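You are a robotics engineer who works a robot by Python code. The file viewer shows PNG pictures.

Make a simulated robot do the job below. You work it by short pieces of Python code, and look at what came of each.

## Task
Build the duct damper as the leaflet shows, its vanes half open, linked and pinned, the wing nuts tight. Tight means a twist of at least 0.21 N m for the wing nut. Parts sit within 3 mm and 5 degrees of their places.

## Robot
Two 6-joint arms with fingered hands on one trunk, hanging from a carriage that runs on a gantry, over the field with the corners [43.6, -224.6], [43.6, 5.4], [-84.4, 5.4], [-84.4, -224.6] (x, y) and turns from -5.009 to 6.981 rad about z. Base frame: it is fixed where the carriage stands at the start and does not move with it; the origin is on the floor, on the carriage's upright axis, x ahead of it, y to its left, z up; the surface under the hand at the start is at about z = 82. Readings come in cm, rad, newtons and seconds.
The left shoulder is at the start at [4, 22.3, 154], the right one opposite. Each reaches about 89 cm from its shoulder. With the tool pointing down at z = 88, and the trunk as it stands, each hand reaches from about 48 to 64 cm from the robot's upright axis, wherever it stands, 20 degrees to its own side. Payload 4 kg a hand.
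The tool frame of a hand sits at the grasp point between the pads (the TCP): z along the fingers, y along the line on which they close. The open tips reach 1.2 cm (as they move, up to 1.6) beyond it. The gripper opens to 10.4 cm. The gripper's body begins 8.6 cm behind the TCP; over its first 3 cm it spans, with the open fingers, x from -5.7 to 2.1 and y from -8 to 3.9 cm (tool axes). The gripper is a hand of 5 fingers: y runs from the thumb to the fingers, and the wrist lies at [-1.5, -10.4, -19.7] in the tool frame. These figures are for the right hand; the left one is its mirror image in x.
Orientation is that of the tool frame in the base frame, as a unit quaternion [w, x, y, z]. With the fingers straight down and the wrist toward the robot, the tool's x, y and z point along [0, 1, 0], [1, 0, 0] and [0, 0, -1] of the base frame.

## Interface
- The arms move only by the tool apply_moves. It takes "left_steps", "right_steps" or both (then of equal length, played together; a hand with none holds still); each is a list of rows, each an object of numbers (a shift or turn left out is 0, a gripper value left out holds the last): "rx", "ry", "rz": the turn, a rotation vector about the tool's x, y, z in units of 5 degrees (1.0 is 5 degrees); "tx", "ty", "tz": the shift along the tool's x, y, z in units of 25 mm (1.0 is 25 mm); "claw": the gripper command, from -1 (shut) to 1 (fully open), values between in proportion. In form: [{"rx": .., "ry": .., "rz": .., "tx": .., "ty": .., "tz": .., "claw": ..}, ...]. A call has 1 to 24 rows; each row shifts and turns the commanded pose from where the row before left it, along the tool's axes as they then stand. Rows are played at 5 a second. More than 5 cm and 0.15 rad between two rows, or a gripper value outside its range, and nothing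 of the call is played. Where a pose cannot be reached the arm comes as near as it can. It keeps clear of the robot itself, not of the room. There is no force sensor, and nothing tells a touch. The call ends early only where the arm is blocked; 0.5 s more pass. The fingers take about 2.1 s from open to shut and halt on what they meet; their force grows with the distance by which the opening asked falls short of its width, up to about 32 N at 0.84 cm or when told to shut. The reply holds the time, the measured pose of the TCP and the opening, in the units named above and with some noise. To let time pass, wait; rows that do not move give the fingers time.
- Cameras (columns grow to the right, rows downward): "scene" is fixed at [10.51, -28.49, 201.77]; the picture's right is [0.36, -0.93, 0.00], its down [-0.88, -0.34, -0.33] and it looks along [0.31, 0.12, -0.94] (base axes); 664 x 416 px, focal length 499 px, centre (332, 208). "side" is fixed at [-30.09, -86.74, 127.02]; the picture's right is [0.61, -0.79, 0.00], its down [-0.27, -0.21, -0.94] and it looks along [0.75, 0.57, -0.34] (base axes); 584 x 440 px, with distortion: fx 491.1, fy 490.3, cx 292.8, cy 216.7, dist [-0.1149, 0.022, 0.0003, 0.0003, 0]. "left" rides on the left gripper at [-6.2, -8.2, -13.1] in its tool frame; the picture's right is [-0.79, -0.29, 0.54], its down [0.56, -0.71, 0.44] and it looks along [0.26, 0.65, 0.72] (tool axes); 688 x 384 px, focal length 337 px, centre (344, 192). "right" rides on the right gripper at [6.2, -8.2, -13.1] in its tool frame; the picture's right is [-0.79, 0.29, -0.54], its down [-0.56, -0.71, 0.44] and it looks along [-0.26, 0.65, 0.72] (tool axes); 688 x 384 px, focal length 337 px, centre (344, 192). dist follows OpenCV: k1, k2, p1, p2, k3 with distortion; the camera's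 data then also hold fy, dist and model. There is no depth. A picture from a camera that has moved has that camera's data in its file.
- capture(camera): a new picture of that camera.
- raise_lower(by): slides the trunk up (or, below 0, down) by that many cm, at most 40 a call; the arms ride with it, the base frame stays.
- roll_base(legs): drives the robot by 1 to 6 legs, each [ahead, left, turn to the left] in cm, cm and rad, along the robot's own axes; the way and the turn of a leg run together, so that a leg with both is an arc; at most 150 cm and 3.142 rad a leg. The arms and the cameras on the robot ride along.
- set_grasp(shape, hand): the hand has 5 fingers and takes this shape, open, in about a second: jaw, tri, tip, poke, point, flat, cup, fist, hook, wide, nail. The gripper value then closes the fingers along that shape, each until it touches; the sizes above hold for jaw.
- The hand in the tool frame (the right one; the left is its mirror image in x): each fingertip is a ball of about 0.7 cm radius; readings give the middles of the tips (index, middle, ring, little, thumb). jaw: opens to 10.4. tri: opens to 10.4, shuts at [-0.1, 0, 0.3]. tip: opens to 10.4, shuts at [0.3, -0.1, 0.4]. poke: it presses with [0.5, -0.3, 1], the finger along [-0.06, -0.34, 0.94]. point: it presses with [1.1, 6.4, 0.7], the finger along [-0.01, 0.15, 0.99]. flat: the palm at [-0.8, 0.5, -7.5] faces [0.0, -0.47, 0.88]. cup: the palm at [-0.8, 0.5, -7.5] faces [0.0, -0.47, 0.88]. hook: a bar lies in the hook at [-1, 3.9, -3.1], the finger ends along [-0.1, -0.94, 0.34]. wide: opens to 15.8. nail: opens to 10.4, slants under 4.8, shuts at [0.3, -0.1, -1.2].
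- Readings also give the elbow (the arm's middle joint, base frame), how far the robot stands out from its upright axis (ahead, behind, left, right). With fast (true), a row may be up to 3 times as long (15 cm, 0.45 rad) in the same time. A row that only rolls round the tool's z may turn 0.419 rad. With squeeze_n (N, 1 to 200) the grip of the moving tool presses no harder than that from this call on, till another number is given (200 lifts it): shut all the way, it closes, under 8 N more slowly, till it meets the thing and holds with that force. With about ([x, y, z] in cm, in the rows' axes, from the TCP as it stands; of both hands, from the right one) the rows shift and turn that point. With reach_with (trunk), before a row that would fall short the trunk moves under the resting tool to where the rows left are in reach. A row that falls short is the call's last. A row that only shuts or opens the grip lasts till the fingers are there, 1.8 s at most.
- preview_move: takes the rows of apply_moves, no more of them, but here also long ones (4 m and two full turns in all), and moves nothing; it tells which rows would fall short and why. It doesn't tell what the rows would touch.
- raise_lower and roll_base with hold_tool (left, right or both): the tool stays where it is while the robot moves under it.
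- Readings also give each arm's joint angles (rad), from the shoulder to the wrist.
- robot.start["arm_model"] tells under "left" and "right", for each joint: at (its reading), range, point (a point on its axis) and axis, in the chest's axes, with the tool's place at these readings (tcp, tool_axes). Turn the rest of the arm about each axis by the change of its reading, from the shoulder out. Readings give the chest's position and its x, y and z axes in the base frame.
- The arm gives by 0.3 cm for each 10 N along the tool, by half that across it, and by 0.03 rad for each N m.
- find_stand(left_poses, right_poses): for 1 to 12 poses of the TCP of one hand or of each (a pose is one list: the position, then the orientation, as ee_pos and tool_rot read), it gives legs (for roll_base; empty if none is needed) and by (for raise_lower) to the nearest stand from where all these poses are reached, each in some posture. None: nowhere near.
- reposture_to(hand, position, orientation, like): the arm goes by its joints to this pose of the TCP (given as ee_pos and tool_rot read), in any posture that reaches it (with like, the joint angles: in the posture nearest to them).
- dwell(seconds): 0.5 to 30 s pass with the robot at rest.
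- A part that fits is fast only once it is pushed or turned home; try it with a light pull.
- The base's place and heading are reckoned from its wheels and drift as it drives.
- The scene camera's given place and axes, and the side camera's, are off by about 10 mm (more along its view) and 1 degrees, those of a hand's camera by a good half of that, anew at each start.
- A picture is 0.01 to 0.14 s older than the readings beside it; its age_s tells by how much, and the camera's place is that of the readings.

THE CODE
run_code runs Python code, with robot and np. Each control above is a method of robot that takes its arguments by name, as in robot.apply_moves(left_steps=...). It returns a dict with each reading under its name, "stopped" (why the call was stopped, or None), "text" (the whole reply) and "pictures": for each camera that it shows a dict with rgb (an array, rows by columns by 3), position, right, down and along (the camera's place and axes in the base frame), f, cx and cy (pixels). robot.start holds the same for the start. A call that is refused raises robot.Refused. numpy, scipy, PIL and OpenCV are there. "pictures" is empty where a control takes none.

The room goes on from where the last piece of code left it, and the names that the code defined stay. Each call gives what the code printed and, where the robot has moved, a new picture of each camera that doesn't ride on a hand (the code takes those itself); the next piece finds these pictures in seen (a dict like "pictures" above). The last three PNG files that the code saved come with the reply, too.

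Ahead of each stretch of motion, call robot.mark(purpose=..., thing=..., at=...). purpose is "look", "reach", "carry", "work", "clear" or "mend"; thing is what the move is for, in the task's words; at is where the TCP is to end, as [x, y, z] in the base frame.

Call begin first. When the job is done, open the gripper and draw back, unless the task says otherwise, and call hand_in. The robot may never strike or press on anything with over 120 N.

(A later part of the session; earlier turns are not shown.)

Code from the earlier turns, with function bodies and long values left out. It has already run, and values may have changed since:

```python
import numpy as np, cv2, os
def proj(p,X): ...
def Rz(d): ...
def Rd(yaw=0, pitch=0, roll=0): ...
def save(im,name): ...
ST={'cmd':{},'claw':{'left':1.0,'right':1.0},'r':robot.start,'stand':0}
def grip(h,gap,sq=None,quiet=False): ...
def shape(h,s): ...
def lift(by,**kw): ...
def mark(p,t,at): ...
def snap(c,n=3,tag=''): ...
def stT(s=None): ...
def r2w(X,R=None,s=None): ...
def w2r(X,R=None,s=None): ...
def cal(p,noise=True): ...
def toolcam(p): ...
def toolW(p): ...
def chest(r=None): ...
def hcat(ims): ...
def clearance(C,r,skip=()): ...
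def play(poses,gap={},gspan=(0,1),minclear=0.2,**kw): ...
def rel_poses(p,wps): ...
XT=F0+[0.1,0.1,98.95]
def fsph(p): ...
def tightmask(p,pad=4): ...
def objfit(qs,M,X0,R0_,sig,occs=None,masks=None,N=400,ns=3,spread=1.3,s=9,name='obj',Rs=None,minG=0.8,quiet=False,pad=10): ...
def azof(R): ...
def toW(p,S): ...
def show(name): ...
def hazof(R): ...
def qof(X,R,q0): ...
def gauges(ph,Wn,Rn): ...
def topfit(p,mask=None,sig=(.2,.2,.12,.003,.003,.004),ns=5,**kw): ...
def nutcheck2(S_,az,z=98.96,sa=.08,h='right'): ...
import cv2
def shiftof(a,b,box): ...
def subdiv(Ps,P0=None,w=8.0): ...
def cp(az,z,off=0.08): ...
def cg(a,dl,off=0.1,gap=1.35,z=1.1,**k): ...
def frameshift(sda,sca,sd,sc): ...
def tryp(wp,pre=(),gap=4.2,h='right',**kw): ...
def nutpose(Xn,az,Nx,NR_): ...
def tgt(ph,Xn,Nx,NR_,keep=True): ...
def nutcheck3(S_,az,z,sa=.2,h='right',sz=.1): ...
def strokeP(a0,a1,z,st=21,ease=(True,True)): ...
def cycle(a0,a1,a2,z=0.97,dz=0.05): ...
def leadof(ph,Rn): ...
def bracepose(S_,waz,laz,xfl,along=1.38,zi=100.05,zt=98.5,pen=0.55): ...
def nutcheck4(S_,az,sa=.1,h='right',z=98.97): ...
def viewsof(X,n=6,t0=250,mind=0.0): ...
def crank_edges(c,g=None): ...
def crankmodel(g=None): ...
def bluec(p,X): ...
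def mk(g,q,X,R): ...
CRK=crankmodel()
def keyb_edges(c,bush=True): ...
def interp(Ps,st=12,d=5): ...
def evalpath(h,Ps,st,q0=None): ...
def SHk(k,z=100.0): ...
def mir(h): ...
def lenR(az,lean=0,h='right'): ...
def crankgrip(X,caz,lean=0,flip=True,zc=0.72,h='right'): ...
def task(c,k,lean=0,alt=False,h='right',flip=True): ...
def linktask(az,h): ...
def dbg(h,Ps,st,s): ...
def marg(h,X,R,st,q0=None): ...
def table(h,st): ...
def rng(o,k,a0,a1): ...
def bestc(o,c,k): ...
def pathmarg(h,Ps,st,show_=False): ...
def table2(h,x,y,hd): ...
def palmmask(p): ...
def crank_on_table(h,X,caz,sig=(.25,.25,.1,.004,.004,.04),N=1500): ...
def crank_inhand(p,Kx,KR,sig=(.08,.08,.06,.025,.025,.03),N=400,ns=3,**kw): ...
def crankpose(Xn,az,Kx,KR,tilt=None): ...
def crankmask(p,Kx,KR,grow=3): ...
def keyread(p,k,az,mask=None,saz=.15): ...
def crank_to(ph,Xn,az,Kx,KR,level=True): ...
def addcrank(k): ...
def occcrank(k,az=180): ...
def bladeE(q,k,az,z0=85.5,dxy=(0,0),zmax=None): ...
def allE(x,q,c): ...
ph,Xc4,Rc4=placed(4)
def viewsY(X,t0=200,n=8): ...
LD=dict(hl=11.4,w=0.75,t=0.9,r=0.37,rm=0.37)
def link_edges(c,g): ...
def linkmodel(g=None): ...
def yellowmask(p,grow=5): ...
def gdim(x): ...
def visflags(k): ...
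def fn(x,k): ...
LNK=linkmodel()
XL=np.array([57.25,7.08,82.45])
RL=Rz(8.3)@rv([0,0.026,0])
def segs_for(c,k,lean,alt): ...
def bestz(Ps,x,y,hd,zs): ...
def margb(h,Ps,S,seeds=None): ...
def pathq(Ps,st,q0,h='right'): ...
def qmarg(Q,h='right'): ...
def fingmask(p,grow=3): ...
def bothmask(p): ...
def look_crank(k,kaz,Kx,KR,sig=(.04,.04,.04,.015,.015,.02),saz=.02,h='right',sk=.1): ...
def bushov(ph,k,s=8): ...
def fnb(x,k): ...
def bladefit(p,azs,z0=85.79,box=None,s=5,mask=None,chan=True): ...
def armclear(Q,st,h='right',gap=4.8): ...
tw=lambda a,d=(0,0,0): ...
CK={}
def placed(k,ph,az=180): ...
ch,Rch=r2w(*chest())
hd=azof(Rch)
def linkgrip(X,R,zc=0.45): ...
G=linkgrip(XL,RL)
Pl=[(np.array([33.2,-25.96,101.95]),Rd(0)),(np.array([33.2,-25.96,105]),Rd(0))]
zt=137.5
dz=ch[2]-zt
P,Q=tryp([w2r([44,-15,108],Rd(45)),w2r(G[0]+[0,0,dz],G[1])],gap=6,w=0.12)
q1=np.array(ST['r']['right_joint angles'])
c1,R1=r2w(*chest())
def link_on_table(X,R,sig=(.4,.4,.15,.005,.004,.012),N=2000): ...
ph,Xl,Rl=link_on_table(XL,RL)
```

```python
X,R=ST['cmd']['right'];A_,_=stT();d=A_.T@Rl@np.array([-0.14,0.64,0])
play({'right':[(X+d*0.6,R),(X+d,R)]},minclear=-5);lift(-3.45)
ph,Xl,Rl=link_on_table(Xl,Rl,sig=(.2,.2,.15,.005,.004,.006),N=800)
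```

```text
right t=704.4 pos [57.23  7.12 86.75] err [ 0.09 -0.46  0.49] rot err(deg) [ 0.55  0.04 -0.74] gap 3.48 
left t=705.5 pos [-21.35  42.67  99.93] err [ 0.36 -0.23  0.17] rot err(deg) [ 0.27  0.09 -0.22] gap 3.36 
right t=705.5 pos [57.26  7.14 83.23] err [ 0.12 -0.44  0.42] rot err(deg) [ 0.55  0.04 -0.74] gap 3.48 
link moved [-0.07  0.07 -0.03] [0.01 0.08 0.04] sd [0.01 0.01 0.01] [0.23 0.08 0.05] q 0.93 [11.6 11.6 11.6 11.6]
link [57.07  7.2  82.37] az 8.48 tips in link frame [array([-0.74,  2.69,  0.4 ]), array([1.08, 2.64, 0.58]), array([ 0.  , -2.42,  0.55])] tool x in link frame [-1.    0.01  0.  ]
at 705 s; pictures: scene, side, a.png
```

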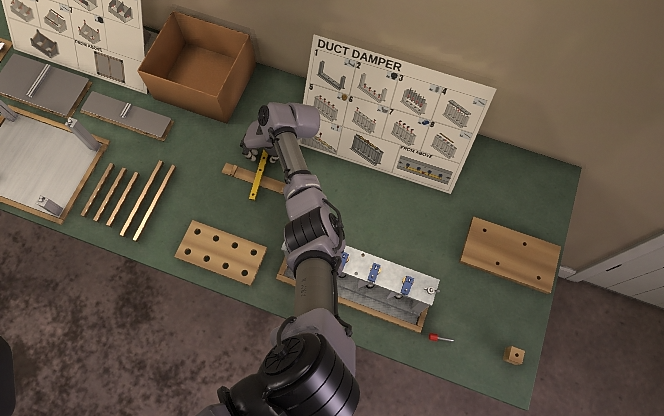

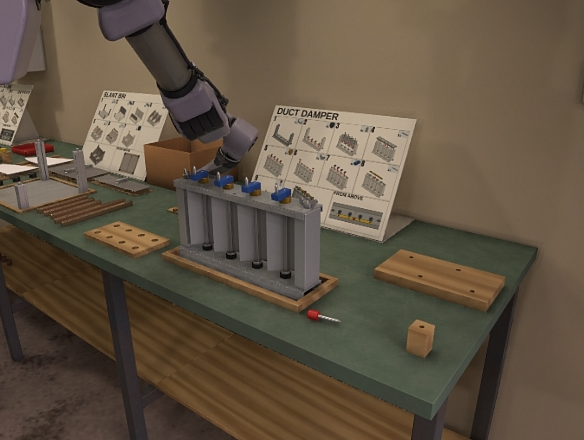

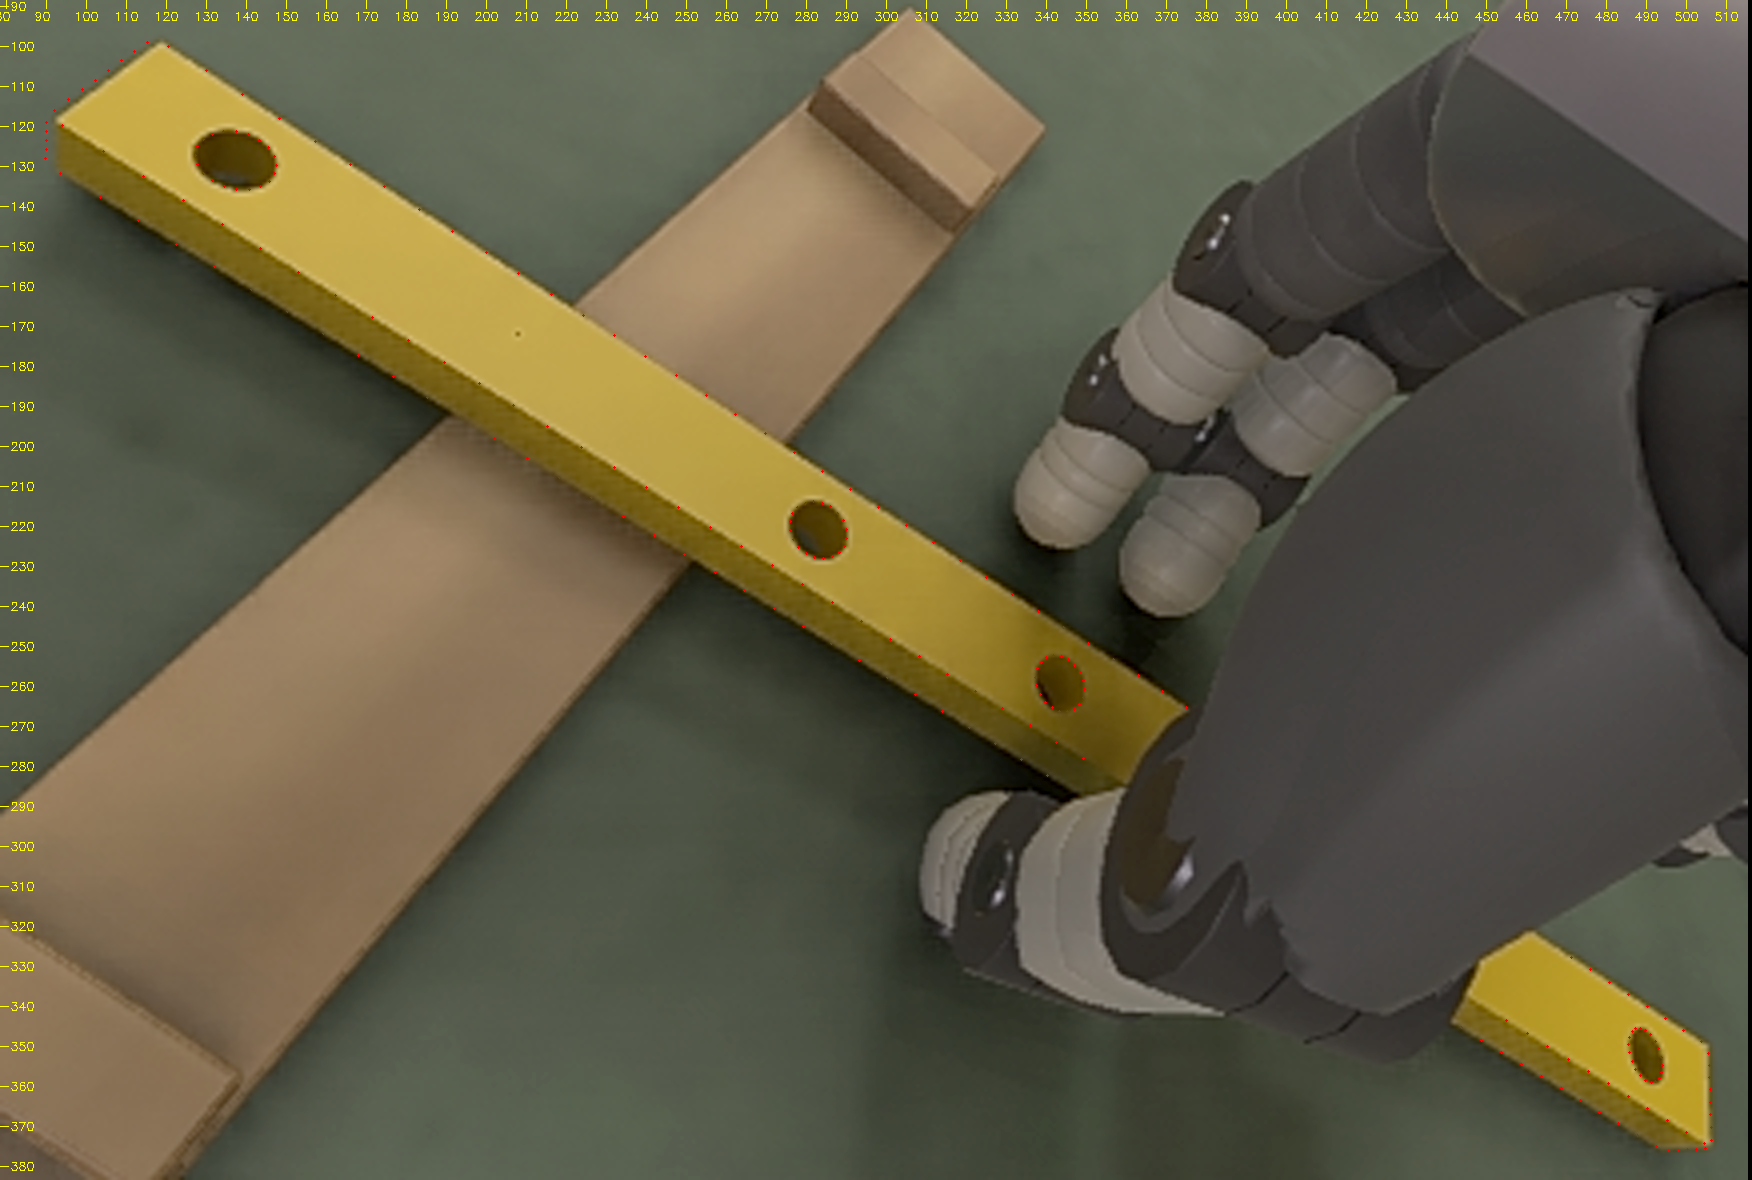

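```python
LD['hl']=11.8;LNK=linkmodel()
Xw,Rw=toolW(ph);Lx0,LR0=Rw.T@(Xl-Xw),Rw.T@Rl
def link_inhand(p,Lx,LR,sig=(.08,.08,.08,.02,.01,.01),N=600):
    Lx,LR,im=objfit([toolcam(p)],LNK,Lx,LR,sig,occs=[fsph(p)+[0,0,0,0.1]],masks=[palmmask(p)&tightmask(p,2)],name='link',pad=12,N=N,ns=3,s=3)
    print('tips in link frame',[(LR.T@(x-Lx)).round(2) for x in p['tips'][[0,1,4]]]);return Lx,LR,im
grip('right',0.4,10)
ph=snap('right',4);Lx,LR,im=link_inhand(ph,Lx0,LR0,sig=(.15,.2,.1,.04,.01,.02),N=1500);save(im,'a.png');print(Lx,LR)
```

```text
right t=707.1 pos [57.23  7.14 83.19] err [ 0.09 -0.44  0.38] rot err(deg) [ 0.55  0.04 -0.74] gap 1.05 
tips [[0.64, 0.89, 0.47], [-1.03, 0.98, 0.27], [-2.62, -0.67, -6.07], [-4.24, -0.99, -6.6], [0.03, -1.49, 0.29]]
link moved [-0.04 -0.03 -0.08] [ 0.31 -0.08 -0.01] sd [0.01 0.01 0.01] [0.39 0.07 0.05] q 0.96 [11.8 11.8 11.8]
tips in link frame [array([-0.65,  1.11,  0.27]), array([1.02, 1.17, 0.47]), array([-0.07, -1.28,  0.42])]
[-0.02 -0.21  0.73] [[-1.    0.01  0.  ]
 [ 0.01  1.    0.01]
 [-0.    0.01 -1.  ]]
at 707 s; pictures: scene, side, a.png
```

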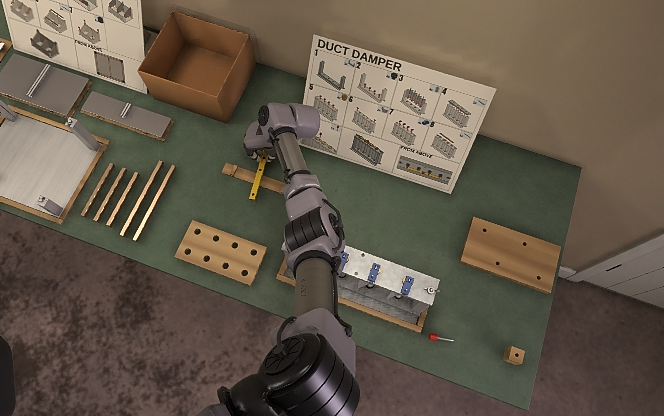

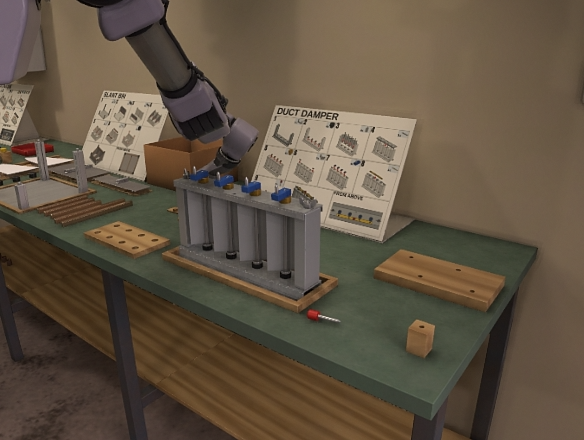

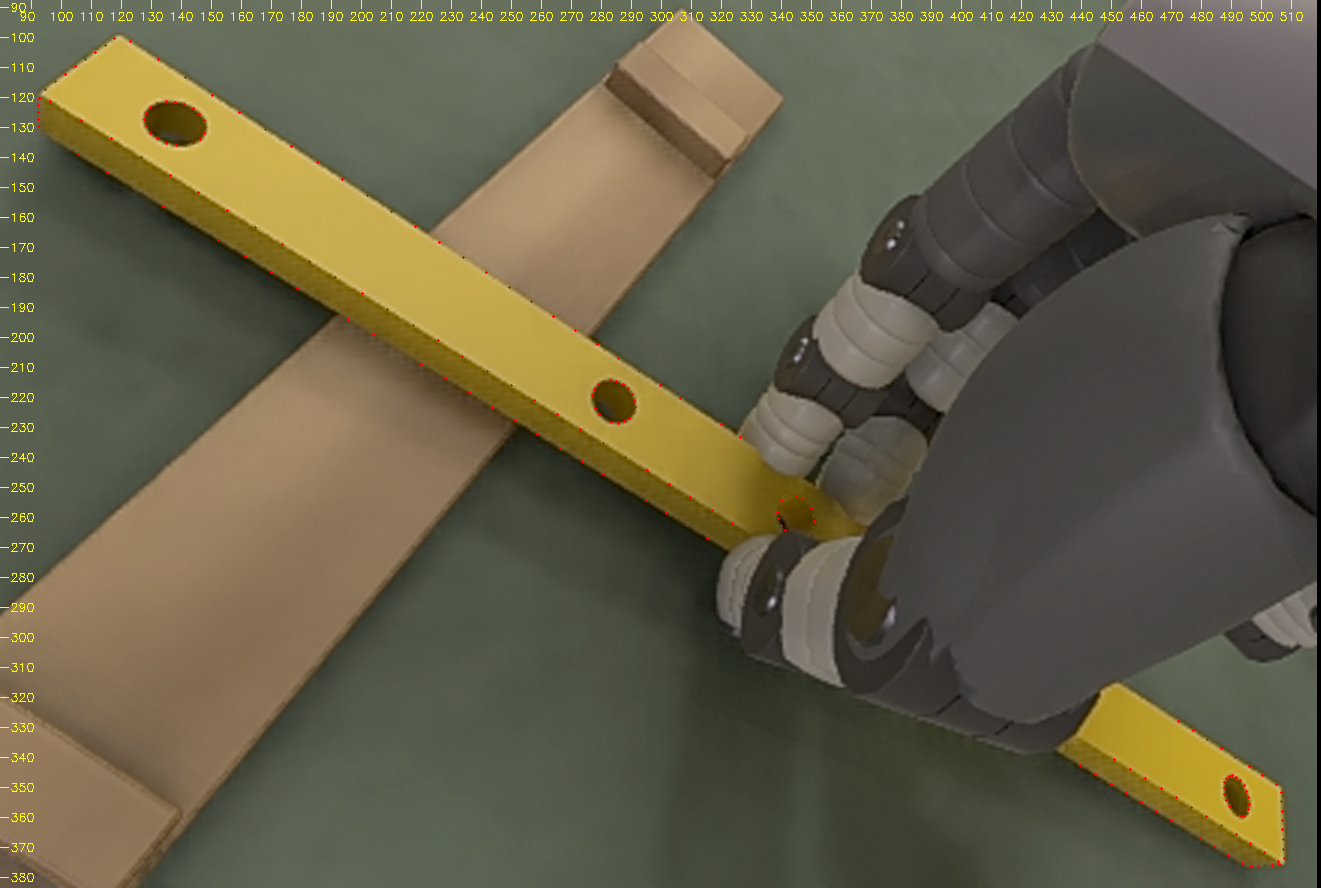

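```python
PINC=np.array([XT[0]-2.25,XT[1],101.12])
def linkpose(Xn,Rn,Lx,LR): R=Rn@LR.T;return (np.array(Xn,float)-R@Lx,R)
mark('carry','yellow link',w2r(linkpose(PINC,Rz(-90),Lx,LR)[0]))
lift(3)
ph=snap('right',4);Lx,LR,im=link_inhand(ph,Lx,LR,sig=(.1,.1,.1,.05,.03,.02),N=1500);save(im,'a.png');print(Lx,LR)
```

```text
left t=708.2 pos [-21.44  42.72 102.78] err [ 0.27 -0.18  0.02] rot err(deg) [ 0.27  0.09 -0.22] gap 3.36 
right t=708.2 pos [57.14  7.24 86.17] err [ 0.   -0.34  0.36] rot err(deg) [ 0.55  0.04 -0.74] gap 1.03 
link moved [-0.   -0.01  0.04] [ 1.24 -2.11 -0.62] sd [0.01 0.01 0.01] [0.41 0.07 0.04] q 0.95 [11.9 11.9 11.9]
tips in link frame [array([-0.64,  1.13,  0.35]), array([1.04, 1.18, 0.49]), array([-0.08, -1.27,  0.44])]
[-0.04 -0.24  0.76] [[-1.    0.02  0.04]
 [ 0.03  1.    0.03]
 [-0.04  0.03 -1.  ]]
at 708 s; pictures: scene, side, a.png
```

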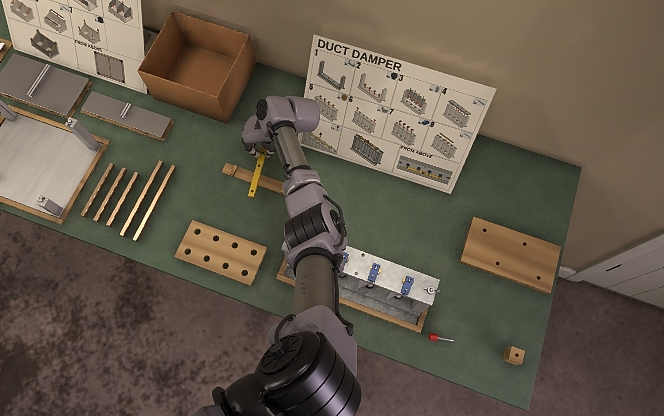

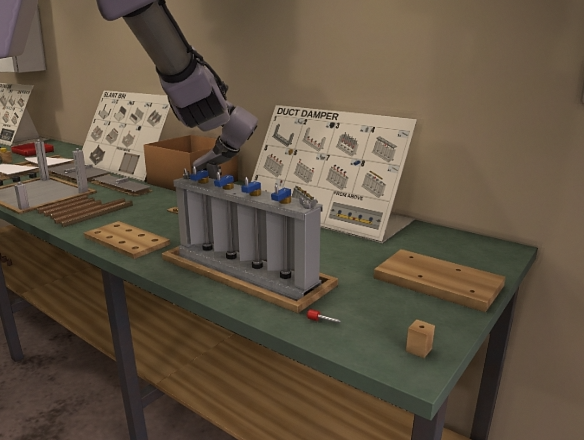

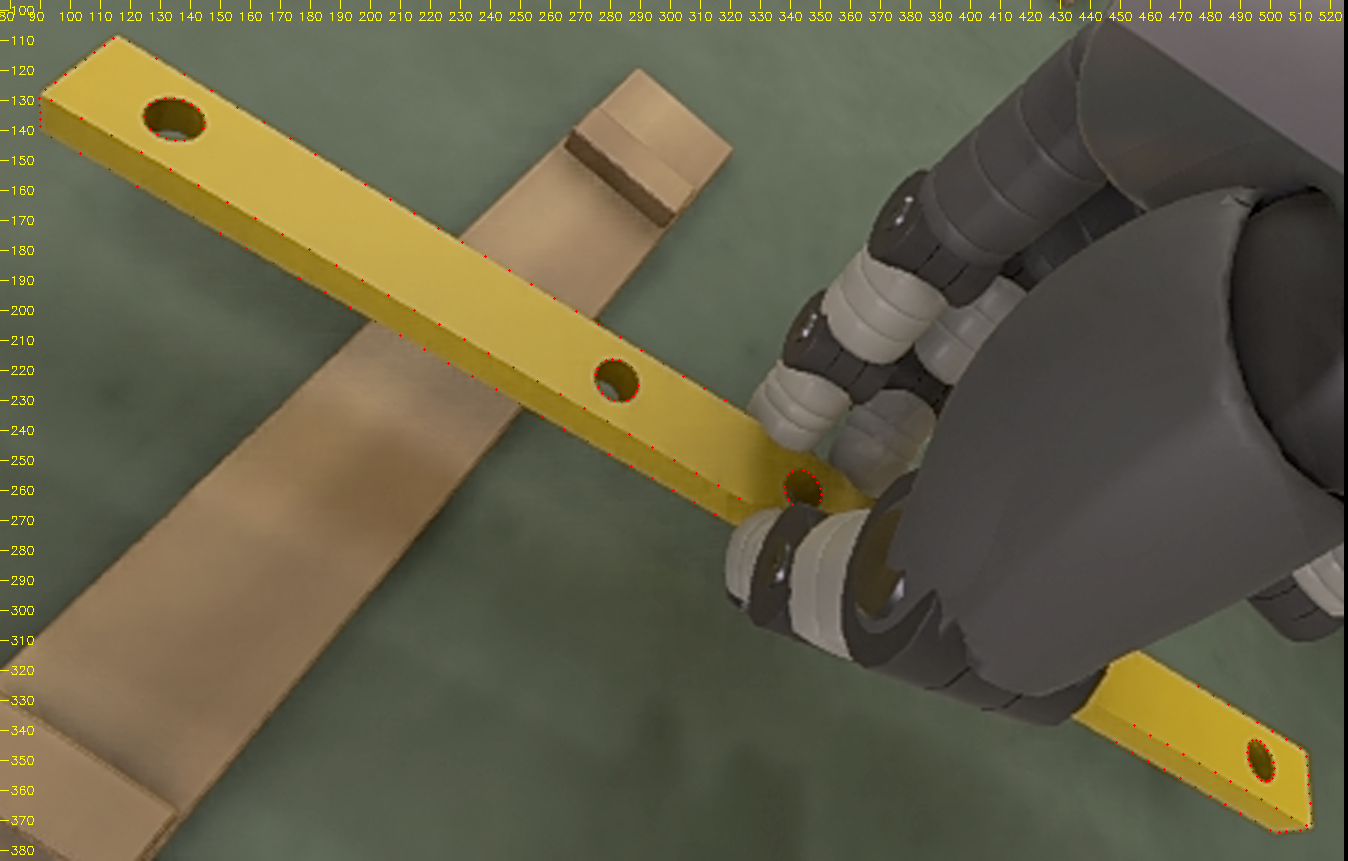

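```python
lift(20.5)
ph=snap('right',4);Lx,LR,im=link_inhand(ph,Lx,LR,sig=(.1,.1,.1,.03,.03,.02),N=1000);print(Lx,LR)
T=linkpose(PINC+[0,0,3.4],Rz(-90),Lx,LR)
P,Q=tryp([w2r([44,-14,107.5],Rd(45)),w2r(T[0]+[1.2,1.5,1.2],Rz(8)@T[1]),w2r(T[0]+[0.25,0.05,0],T[1])],gap=1.2,w=0.1,v=3.2)
def linkclear(Ps,Lx,LR):
    pts=np.array([[x,0,0.4] for x in np.linspace(-11.3,11.3,24)])@LR.T+Lx;C=np.array([pts@r2w(X,R)[1].T+r2w(X,R)[0] for X,R in Ps]);D,names=clearance(C,np.full(len(pts),0.6));i=np.unravel_index(D.argmin(),D.shape);return round(D[i],2),i[0],i[1],names[i[2]]
print(linkclear(P,Lx,LR))
```

```text
left t=711.3 pos [-21.47  42.78 123.22] err [ 0.24 -0.12 -0.04] rot err(deg) [ 0.27  0.09 -0.22] gap 3.36 
right t=711.3 pos [ 57.28   7.23 106.6 ] err [ 0.14 -0.35  0.29] rot err(deg) [ 0.44  0.03 -0.63] gap 0.97 
link moved [ 0.   -0.    0.02] [ 0.82  2.27 -0.21] sd [0.01 0.01 0.01] [0.4  0.07 0.04] q 0.95 [11.3 11.3 11.3]
tips in link frame [array([-0.63,  1.14,  0.36]), array([1.06, 1.26, 0.43]), array([-0.05, -1.3 ,  0.53])]
[-0.02 -0.25  0.78] [[-1.    0.03 -0.  ]
 [ 0.03  1.    0.05]
 [ 0.    0.05 -1.  ]]
right max err 0.01 margins [0.26 0.7  0.48 1.86 0.87 1.38] min|q5| 0.70 max dq 0.24 end [-0.88  0.3   0.    2.   -0.58 -0.99  1.62]
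20 rows
right clearance 3.39 row 19 sphere 4 P3
(np.float64(1.47), np.int64(19), np.int64(1), 'P1')
at 711 s; pictures: scene, side
```

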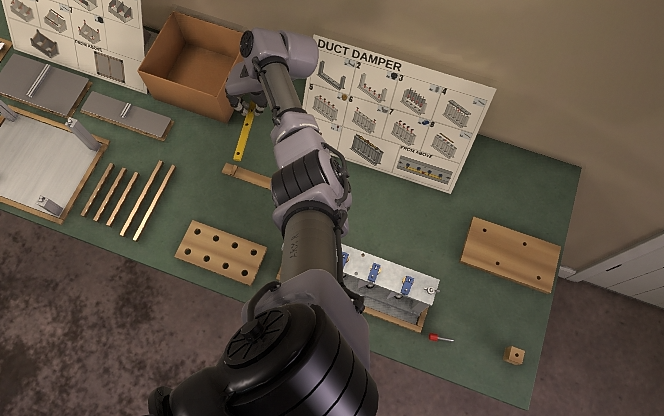

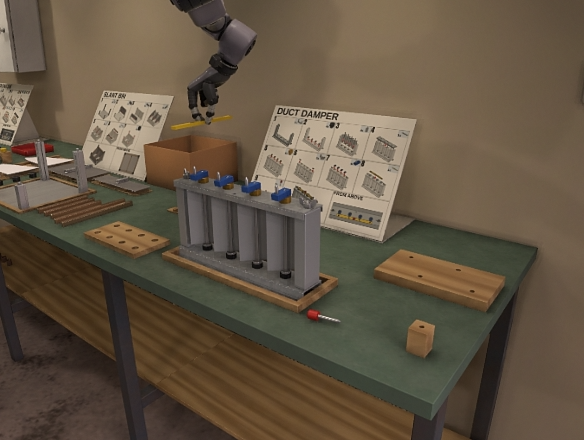

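```python
play({'right':P},minclear=1.0)
def linkmask(p,Lx,LR,grow=3):
    tc=toolcam(p);m=np.zeros(p['rgb'].shape[:2],np.uint8);g=LD
    uv=proj(tc,np.array([[x,y,z] for x in(-g['hl'],g['hl']) for y in(g['w'],-g['w']) for z in(0,g['t'])])@LR.T+Lx);cv2.fillConvexPoly(m,cv2.convexHull(uv.round().astype(np.int32)),1)
    return cv2.dilate(m,np.ones((2*grow+1,2*grow+1),np.uint8))>0
def look_link(Lx,LR,sig=(.06,.06,.06,.03,.03,.015),ks=(1,2,4),n=3):
    ph=snap('right',n);Lx,LR,im=link_inhand(ph,Lx,LR,sig=sig,N=800);lm=linkmask(ph,Lx,LR)
    im2=topfit(ph,bothmask(ph)|lm,sig=(.25,.25,.15,.004,.004,.005),ns=8);Xw,Rw=toolW(ph);W=Xw+Rw@Lx;Rk=Rw@LR;ims=[]
    print('link centre - nominal',W-[XT[0]-2.1,XT[1],101.12],'yaw %.2f pitch(right end up) %.2f roll %.2f'%(azof(Rk)+90,np.degrees(Rk[2,0]),np.degrees(Rk[2,1])))
    for k in(1,2,3,4):
        hole=W+Rk@[(k-2.5)*7,0,0]-SHk(k,100.05);s=''
        if k in ks:
            try:
                X,R,i3=objfit([cal(ph)],CRK,*CK[k],(.05,.05,.04,.015,.02,.03),occs=[toW(ph,fsph(ph)+[0,0,0,0.05])],masks=[(palmmask(ph)&tightmask(ph,2))|lm],N=600,ns=3,pad=14,s=5,quiet=True);ims.append(i3)
                pin=X+R@[2.1,0,2.7]-SHk(k,100.05);s='pin top %s az %.1f tilt %.1f hole-pin %s'%(pin.round(2),azof(R)%360,np.degrees(R[0,2]),(hole-pin).round(2));CK[k]=(X,R)
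            except ValueError: s='hidden'
        print(k,'hole bottom',hole.round(2),s)
    save(im2,'b.png');save(hcat(ims) if ims else im,'a.png');return ph,Lx,LR,W,Rk
CK[4]=(Xc4,Rc4)
ph,Lx,LR,W,Rk=look_link(Lx,LR)
```

```text
right t=715.6 pos [ 33.33 -25.84 105.29] err [-0.36  0.06 -0.02] rot err(deg) [ 0.39 -0.45 -0.5 ] gap 0.98 
link moved [-0.03 -0.03  0.04] [-0.47  1.04 -0.03] sd [0.01 0.01 0.01] [0.4  0.07 0.04] q 0.92 [11.9 11.9 11.9]
tips in link frame [array([-0.65,  1.17,  0.38]), array([1.  , 1.26, 0.56]), array([-0.12, -1.22,  0.49])]
cam nudge [ 0.06 -0.07  0.01] [-0.07  0.25  0.25] sd [0.07 0.08 0.04] rms 0.34 q 0.64 [8.7 8.7 8.7 8.7 8.7]
link centre - nominal [-0.23  0.02  3.32] yaw -0.20 pitch(right end up) -1.34 roll 0.67
1 hole bottom [-2.29  0.01  4.64] pin top [-2.28 -0.1   2.61] az 183.9 tilt -3.3 hole-pin [-0.01  0.12  2.03]
2 hole bottom [-2.32  0.02  4.47] pin top [-2.32  0.11  2.6 ] az 178.2 tilt -4.4 hole-pin [ 0.   -0.1   1.87]
3 hole bottom [-2.34  0.02  4.31] 
4 hole bottom [-2.36  0.02  4.15] pin top [-2.39 -0.06  2.61] az 180.2 tilt -5.1 hole-pin [0.03 0.08 1.54]
at 716 s; pictures: scene, side, b.png, a.png
```

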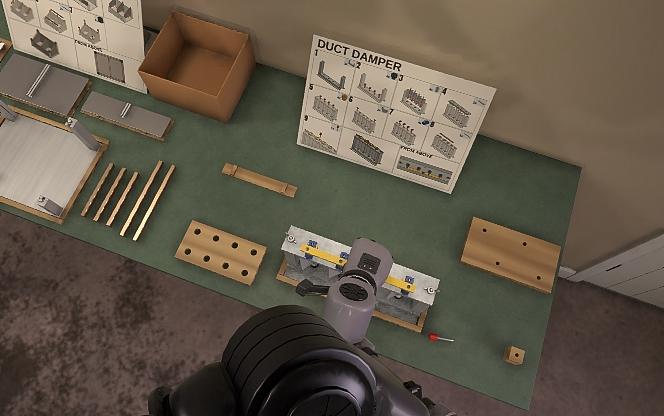

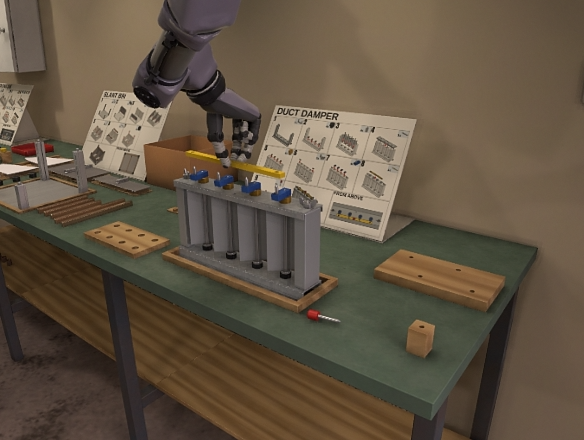

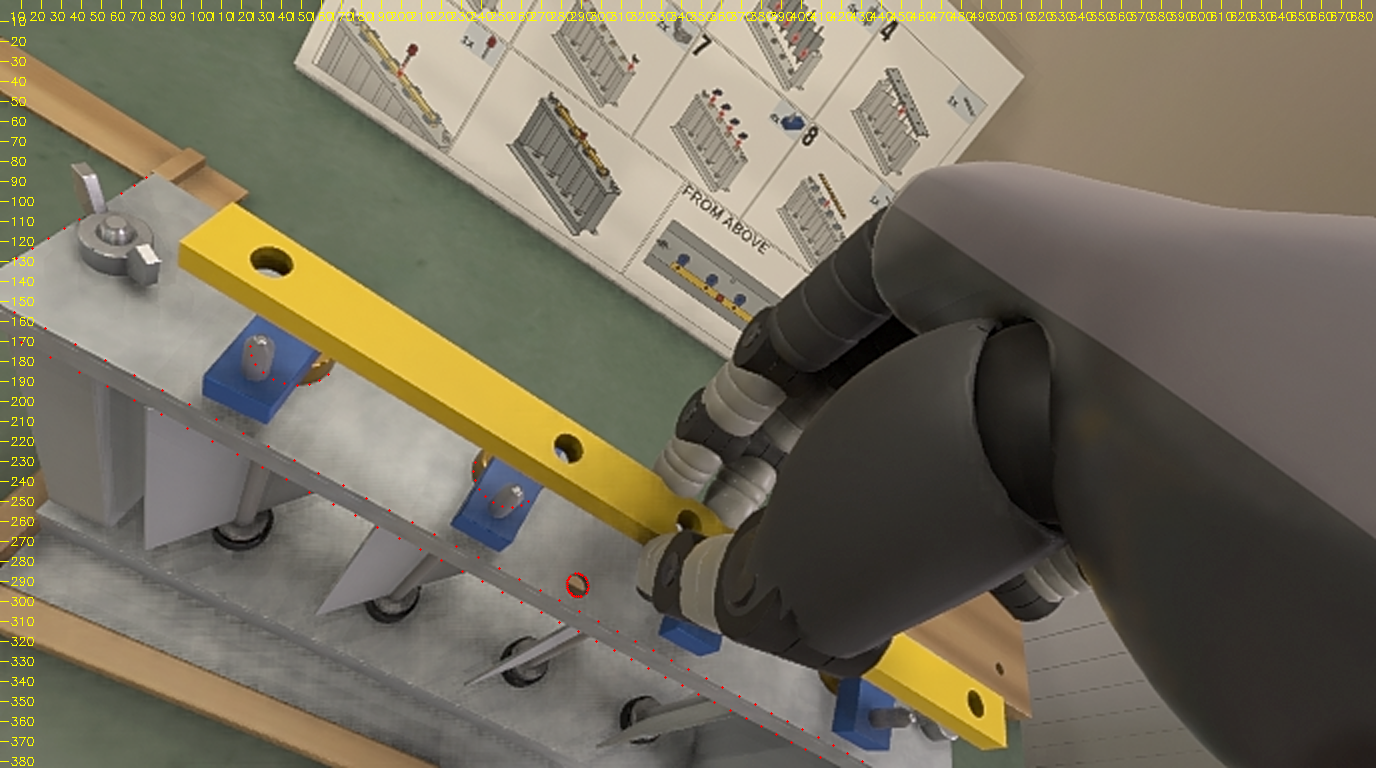

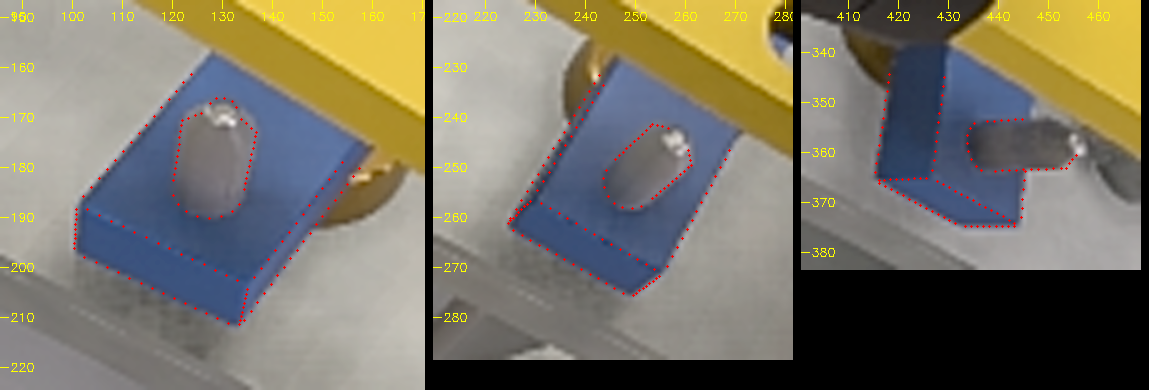

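```python
def link_to(ph,Wn,yaw=0.0,pitch=None):
    Xw,Rw=toolW(ph);Rk=Rw@LR;Rn=Rz(-90+yaw)
    return linkpose(Wn,Rn,Lx,LR)
Wn=np.array([W[0]-0.0,W[1]-0.01,100.05+2.62+0.35])
T=link_to(ph,Wn,yaw=-0.25)
play({'right':rel_poses(ph,[(T[0]+[0,0,0.8],T[1]),(T[0]+[0,0,0.25],T[1]),T])},minclear=-5)
ph,Lx,LR,W,Rk=look_link(Lx,LR)
```

```text
right t=716.8 pos [ 33.46 -25.87 103.91] err [-0.24  0.02  0.02] rot err(deg) [ 0.54  0.1  -0.49] gap 0.97 
link moved [-0.    0.    0.01] [ 0.14 -0.13  0.01] sd [0.01 0.01 0.01] [0.41 0.07 0.04] q 0.90 [12. 12. 12.]
tips in link frame [array([-0.65,  1.17,  0.39]), array([1.  , 1.25, 0.57]), array([-0.12, -1.22,  0.5 ])]
cam nudge [-0.12 -0.02  0.04] [-0.13  0.2   0.1 ] sd [0.04 0.07 0.04] rms 0.32 q 0.69 [9.1 9.1 9.1 9.1 7. ]
link centre - nominal [-0.32  0.01  1.86] yaw -0.42 pitch(right end up) 0.07 roll -0.51
1 hole bottom [-2.34  0.01  2.92] pin top [-2.27 -0.1   2.6 ] az 184.0 tilt -3.3 hole-pin [-0.07  0.11  0.32]
2 hole bottom [-2.39  0.01  2.93] pin top [-2.34  0.13  2.6 ] az 178.2 tilt -4.8 hole-pin [-0.05 -0.12  0.32]
3 hole bottom [-2.44  0.01  2.94] 
4 hole bottom [-2.49  0.01  2.95] pin top [-2.41 -0.06  2.62] az 178.6 tilt -5.0 hole-pin [-0.08  0.07  0.32]
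at 717 s; pictures: scene, side, b.png, a.png
```

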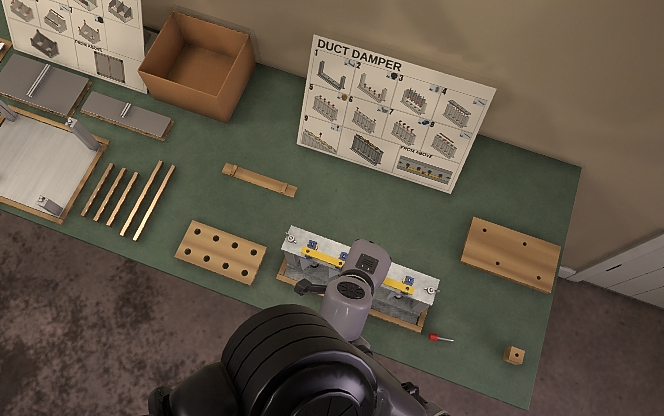

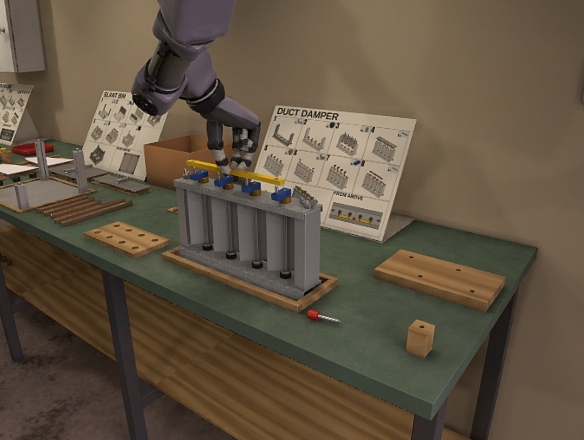

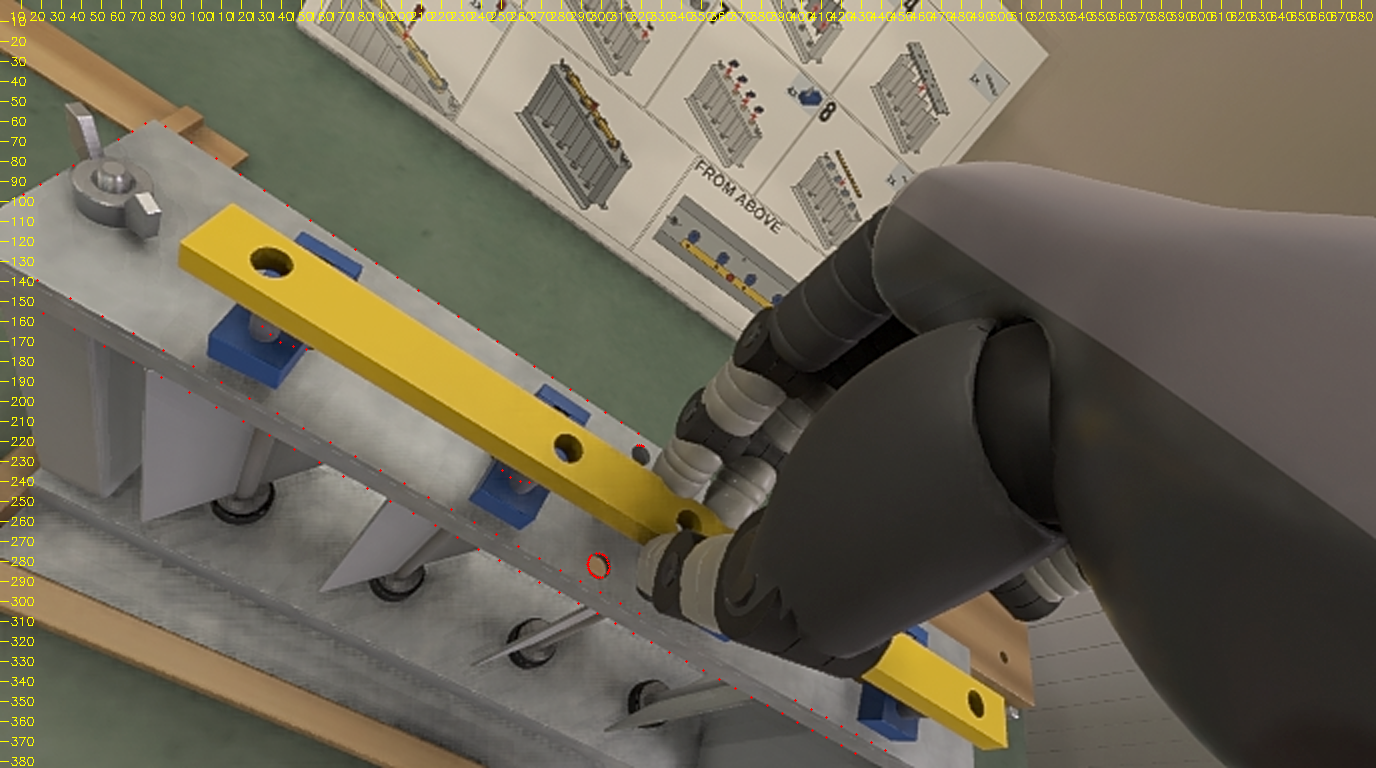

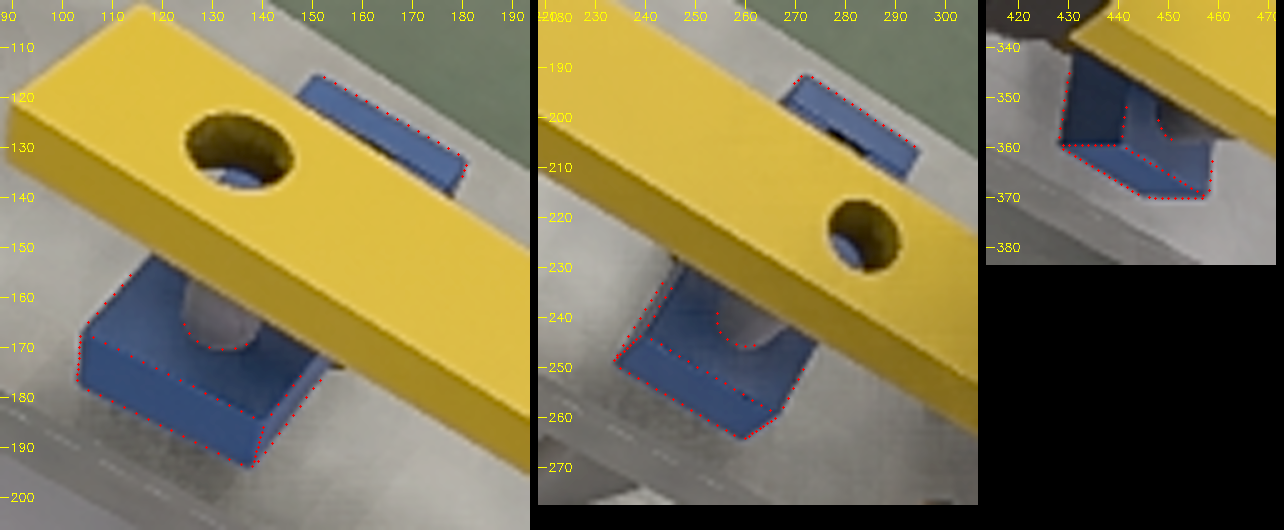

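```python
X,R=ST['cmd']['right'];X=X+[0.09,0,0]
play({'right':[(X-[0,0,.2],R),(X-[0,0,.45],R),(X+[0.01,0,-.7],R),(X+[0.03,0,-1.0],R)]},minclear=-5)
ph,Lx,LR,W,Rk=look_link(Lx,LR)
```

```text
right t=718.1 pos [ 33.42 -25.89 103.01] err [-0.4   0.    0.12] rot err(deg) [ 0.54  0.1  -0.49] gap 0.97 
link moved [ 0. -0. -0.] [-0.01  0.4  -0.07] sd [0.01 0.01 0.01] [0.41 0.07 0.04] q 0.88 [12. 12. 12.]
tips in link frame [array([-0.65,  1.17,  0.39]), array([1.  , 1.25, 0.57]), array([-0.12, -1.22,  0.49])]
cam nudge [ 0.01 -0.03 -0.03] [0.05 0.22 0.19] sd [0.05 0.04 0.04] rms 0.33 q 0.70 [9.1 9.1 9.  9.  9. ]
link centre - nominal [-0.15 -0.06  0.89] yaw -0.23 pitch(right end up) -0.50 roll -0.52
1 hole bottom [-2.21 -0.06  2.05] pin top [-2.25 -0.11  2.62] az 183.7 tilt -2.8 hole-pin [ 0.05  0.05 -0.57]
2 hole bottom [-2.24 -0.06  1.99] pin top [-2.31  0.08  2.63] az 178.3 tilt -4.2 hole-pin [ 0.08 -0.13 -0.64]
3 hole bottom [-2.26 -0.06  1.93] 
4 hole bottom [-2.29 -0.06  1.87] pin top [-2.37 -0.06  2.65] az 178.8 tilt -4.2 hole-pin [ 0.08  0.   -0.78]
at 718 s; pictures: scene, side, b.png, a.png
```

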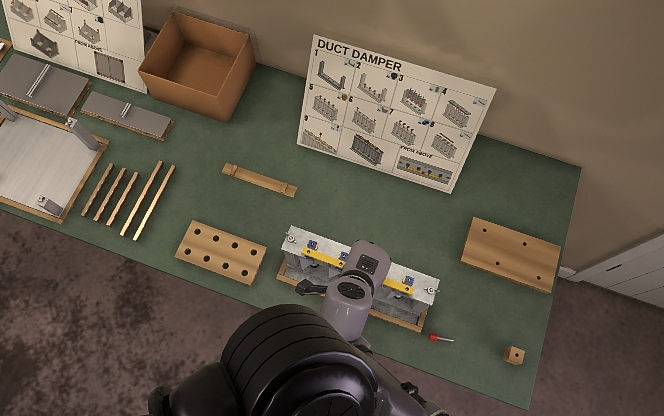

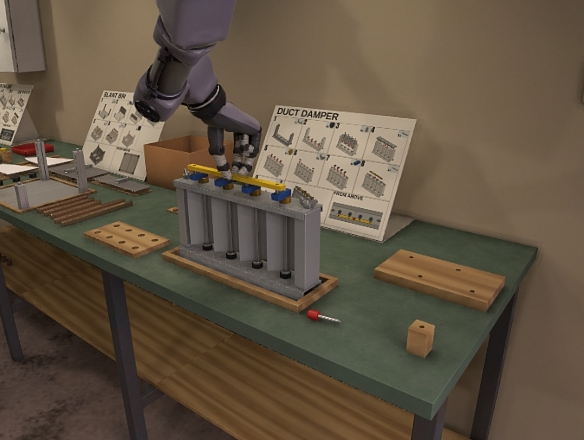

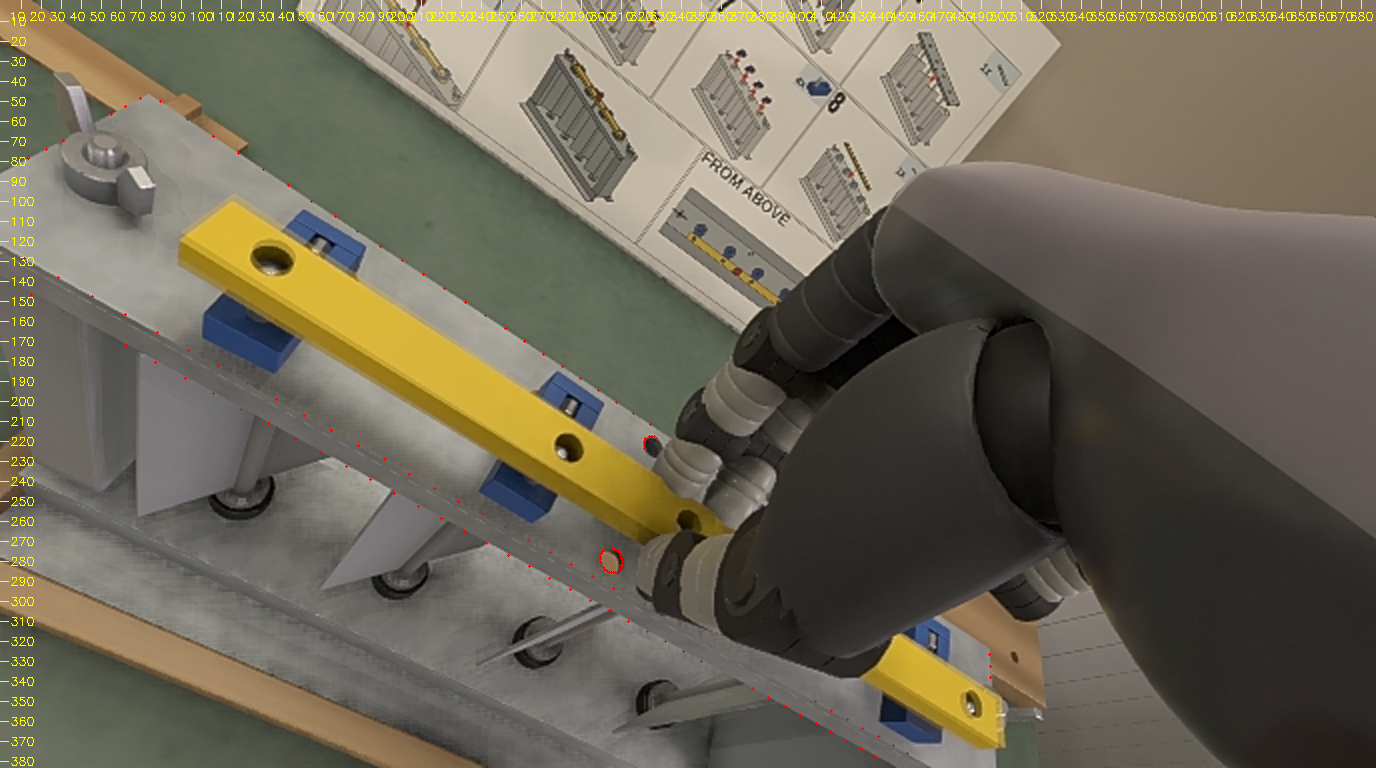

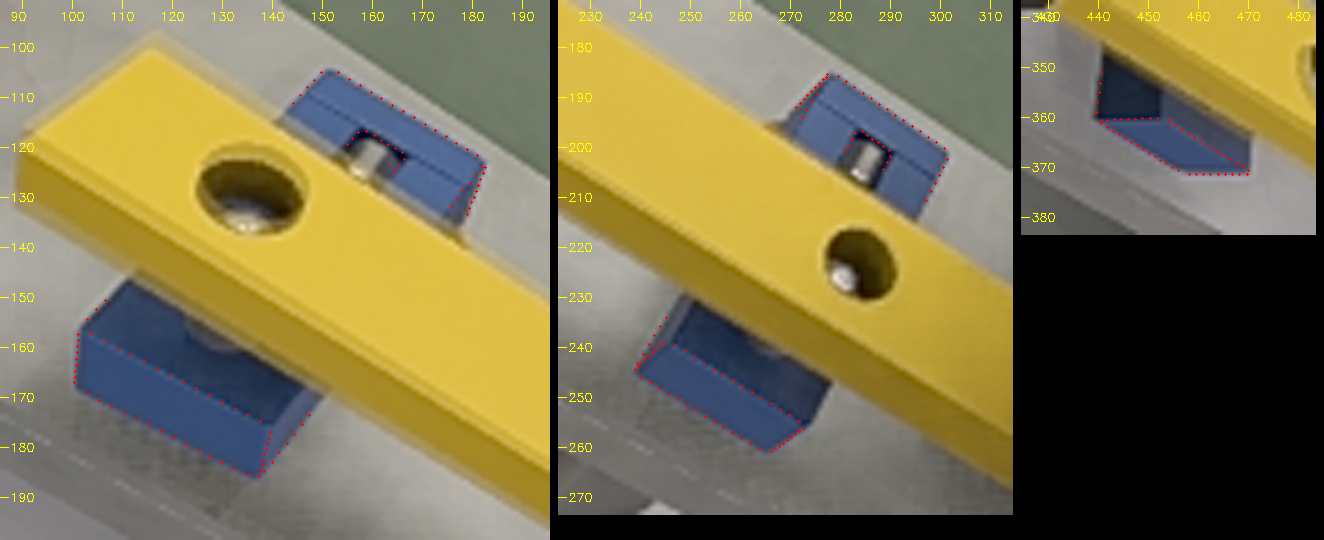

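```python
X,R=ST['cmd']['right']
play({'right':[(X+[0.02,0.04,-.3],R),(X+[0.05,0.06,-.6],R),(X+[0.07,0.15,-.8],R),(X+[0.07,0.3,-.82],R)]},minclear=-5)
ph,Lx,LR,W,Rk=look_link(Lx,LR)
save(bladefit(ph,{1:137,2:133,3:135,4:136},mask=bothmask(ph)|linkmask(ph,Lx,LR),s=3),'c.png')
```

```text
right t=719.4 pos [ 33.53 -25.63 102.08] err [-0.36 -0.04  0.01] rot err(deg) [ 0.54  0.1  -0.49] gap 0.97 
link moved [-0.02 -0.    0.  ] [-0.19 -0.46  0.  ] sd [0.01 0.01 0.01] [0.42 0.07 0.05] q 0.85 [11.5 11.5 11.5]
tips in link frame [array([-0.67,  1.17,  0.39]), array([0.98, 1.26, 0.56]), array([-0.14, -1.22,  0.5 ])]
cam nudge [-0.   -0.25  0.04] [0.   0.11 0.19] sd [0.05 0.08 0.06] rms 0.30 q 0.78 [8.1 8.1 8.1 8.1 8.1]
link centre - nominal [-0.12  0.14  0.15] yaw -0.20 pitch(right end up) 0.03 roll -0.29
1 hole bottom [-2.19  0.14  1.21] pin top [-2.23  0.11  2.65] az 177.8 tilt -2.0 hole-pin [ 0.04  0.04 -1.43]
2 hole bottom [-2.21  0.14  1.22] pin top [-2.29  0.1   2.64] az 176.7 tilt -3.5 hole-pin [ 0.08  0.04 -1.42]
3 hole bottom [-2.23  0.14  1.22] 
4 hole bottom [-2.26  0.14  1.23] pin top [-2.34 -0.05  2.68] az 177.4 tilt -3.7 hole-pin [ 0.08  0.19 -1.45]
shift [-0.23 -0.09 -0.04] {1: '139.7+-0.5', 2: '136.1+-0.3', 3: '134.8+-0.2', 4: '133.3+-0.3'} rms 0.24
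at 719 s; pictures: scene, side, b.png, a.png, c.png
```

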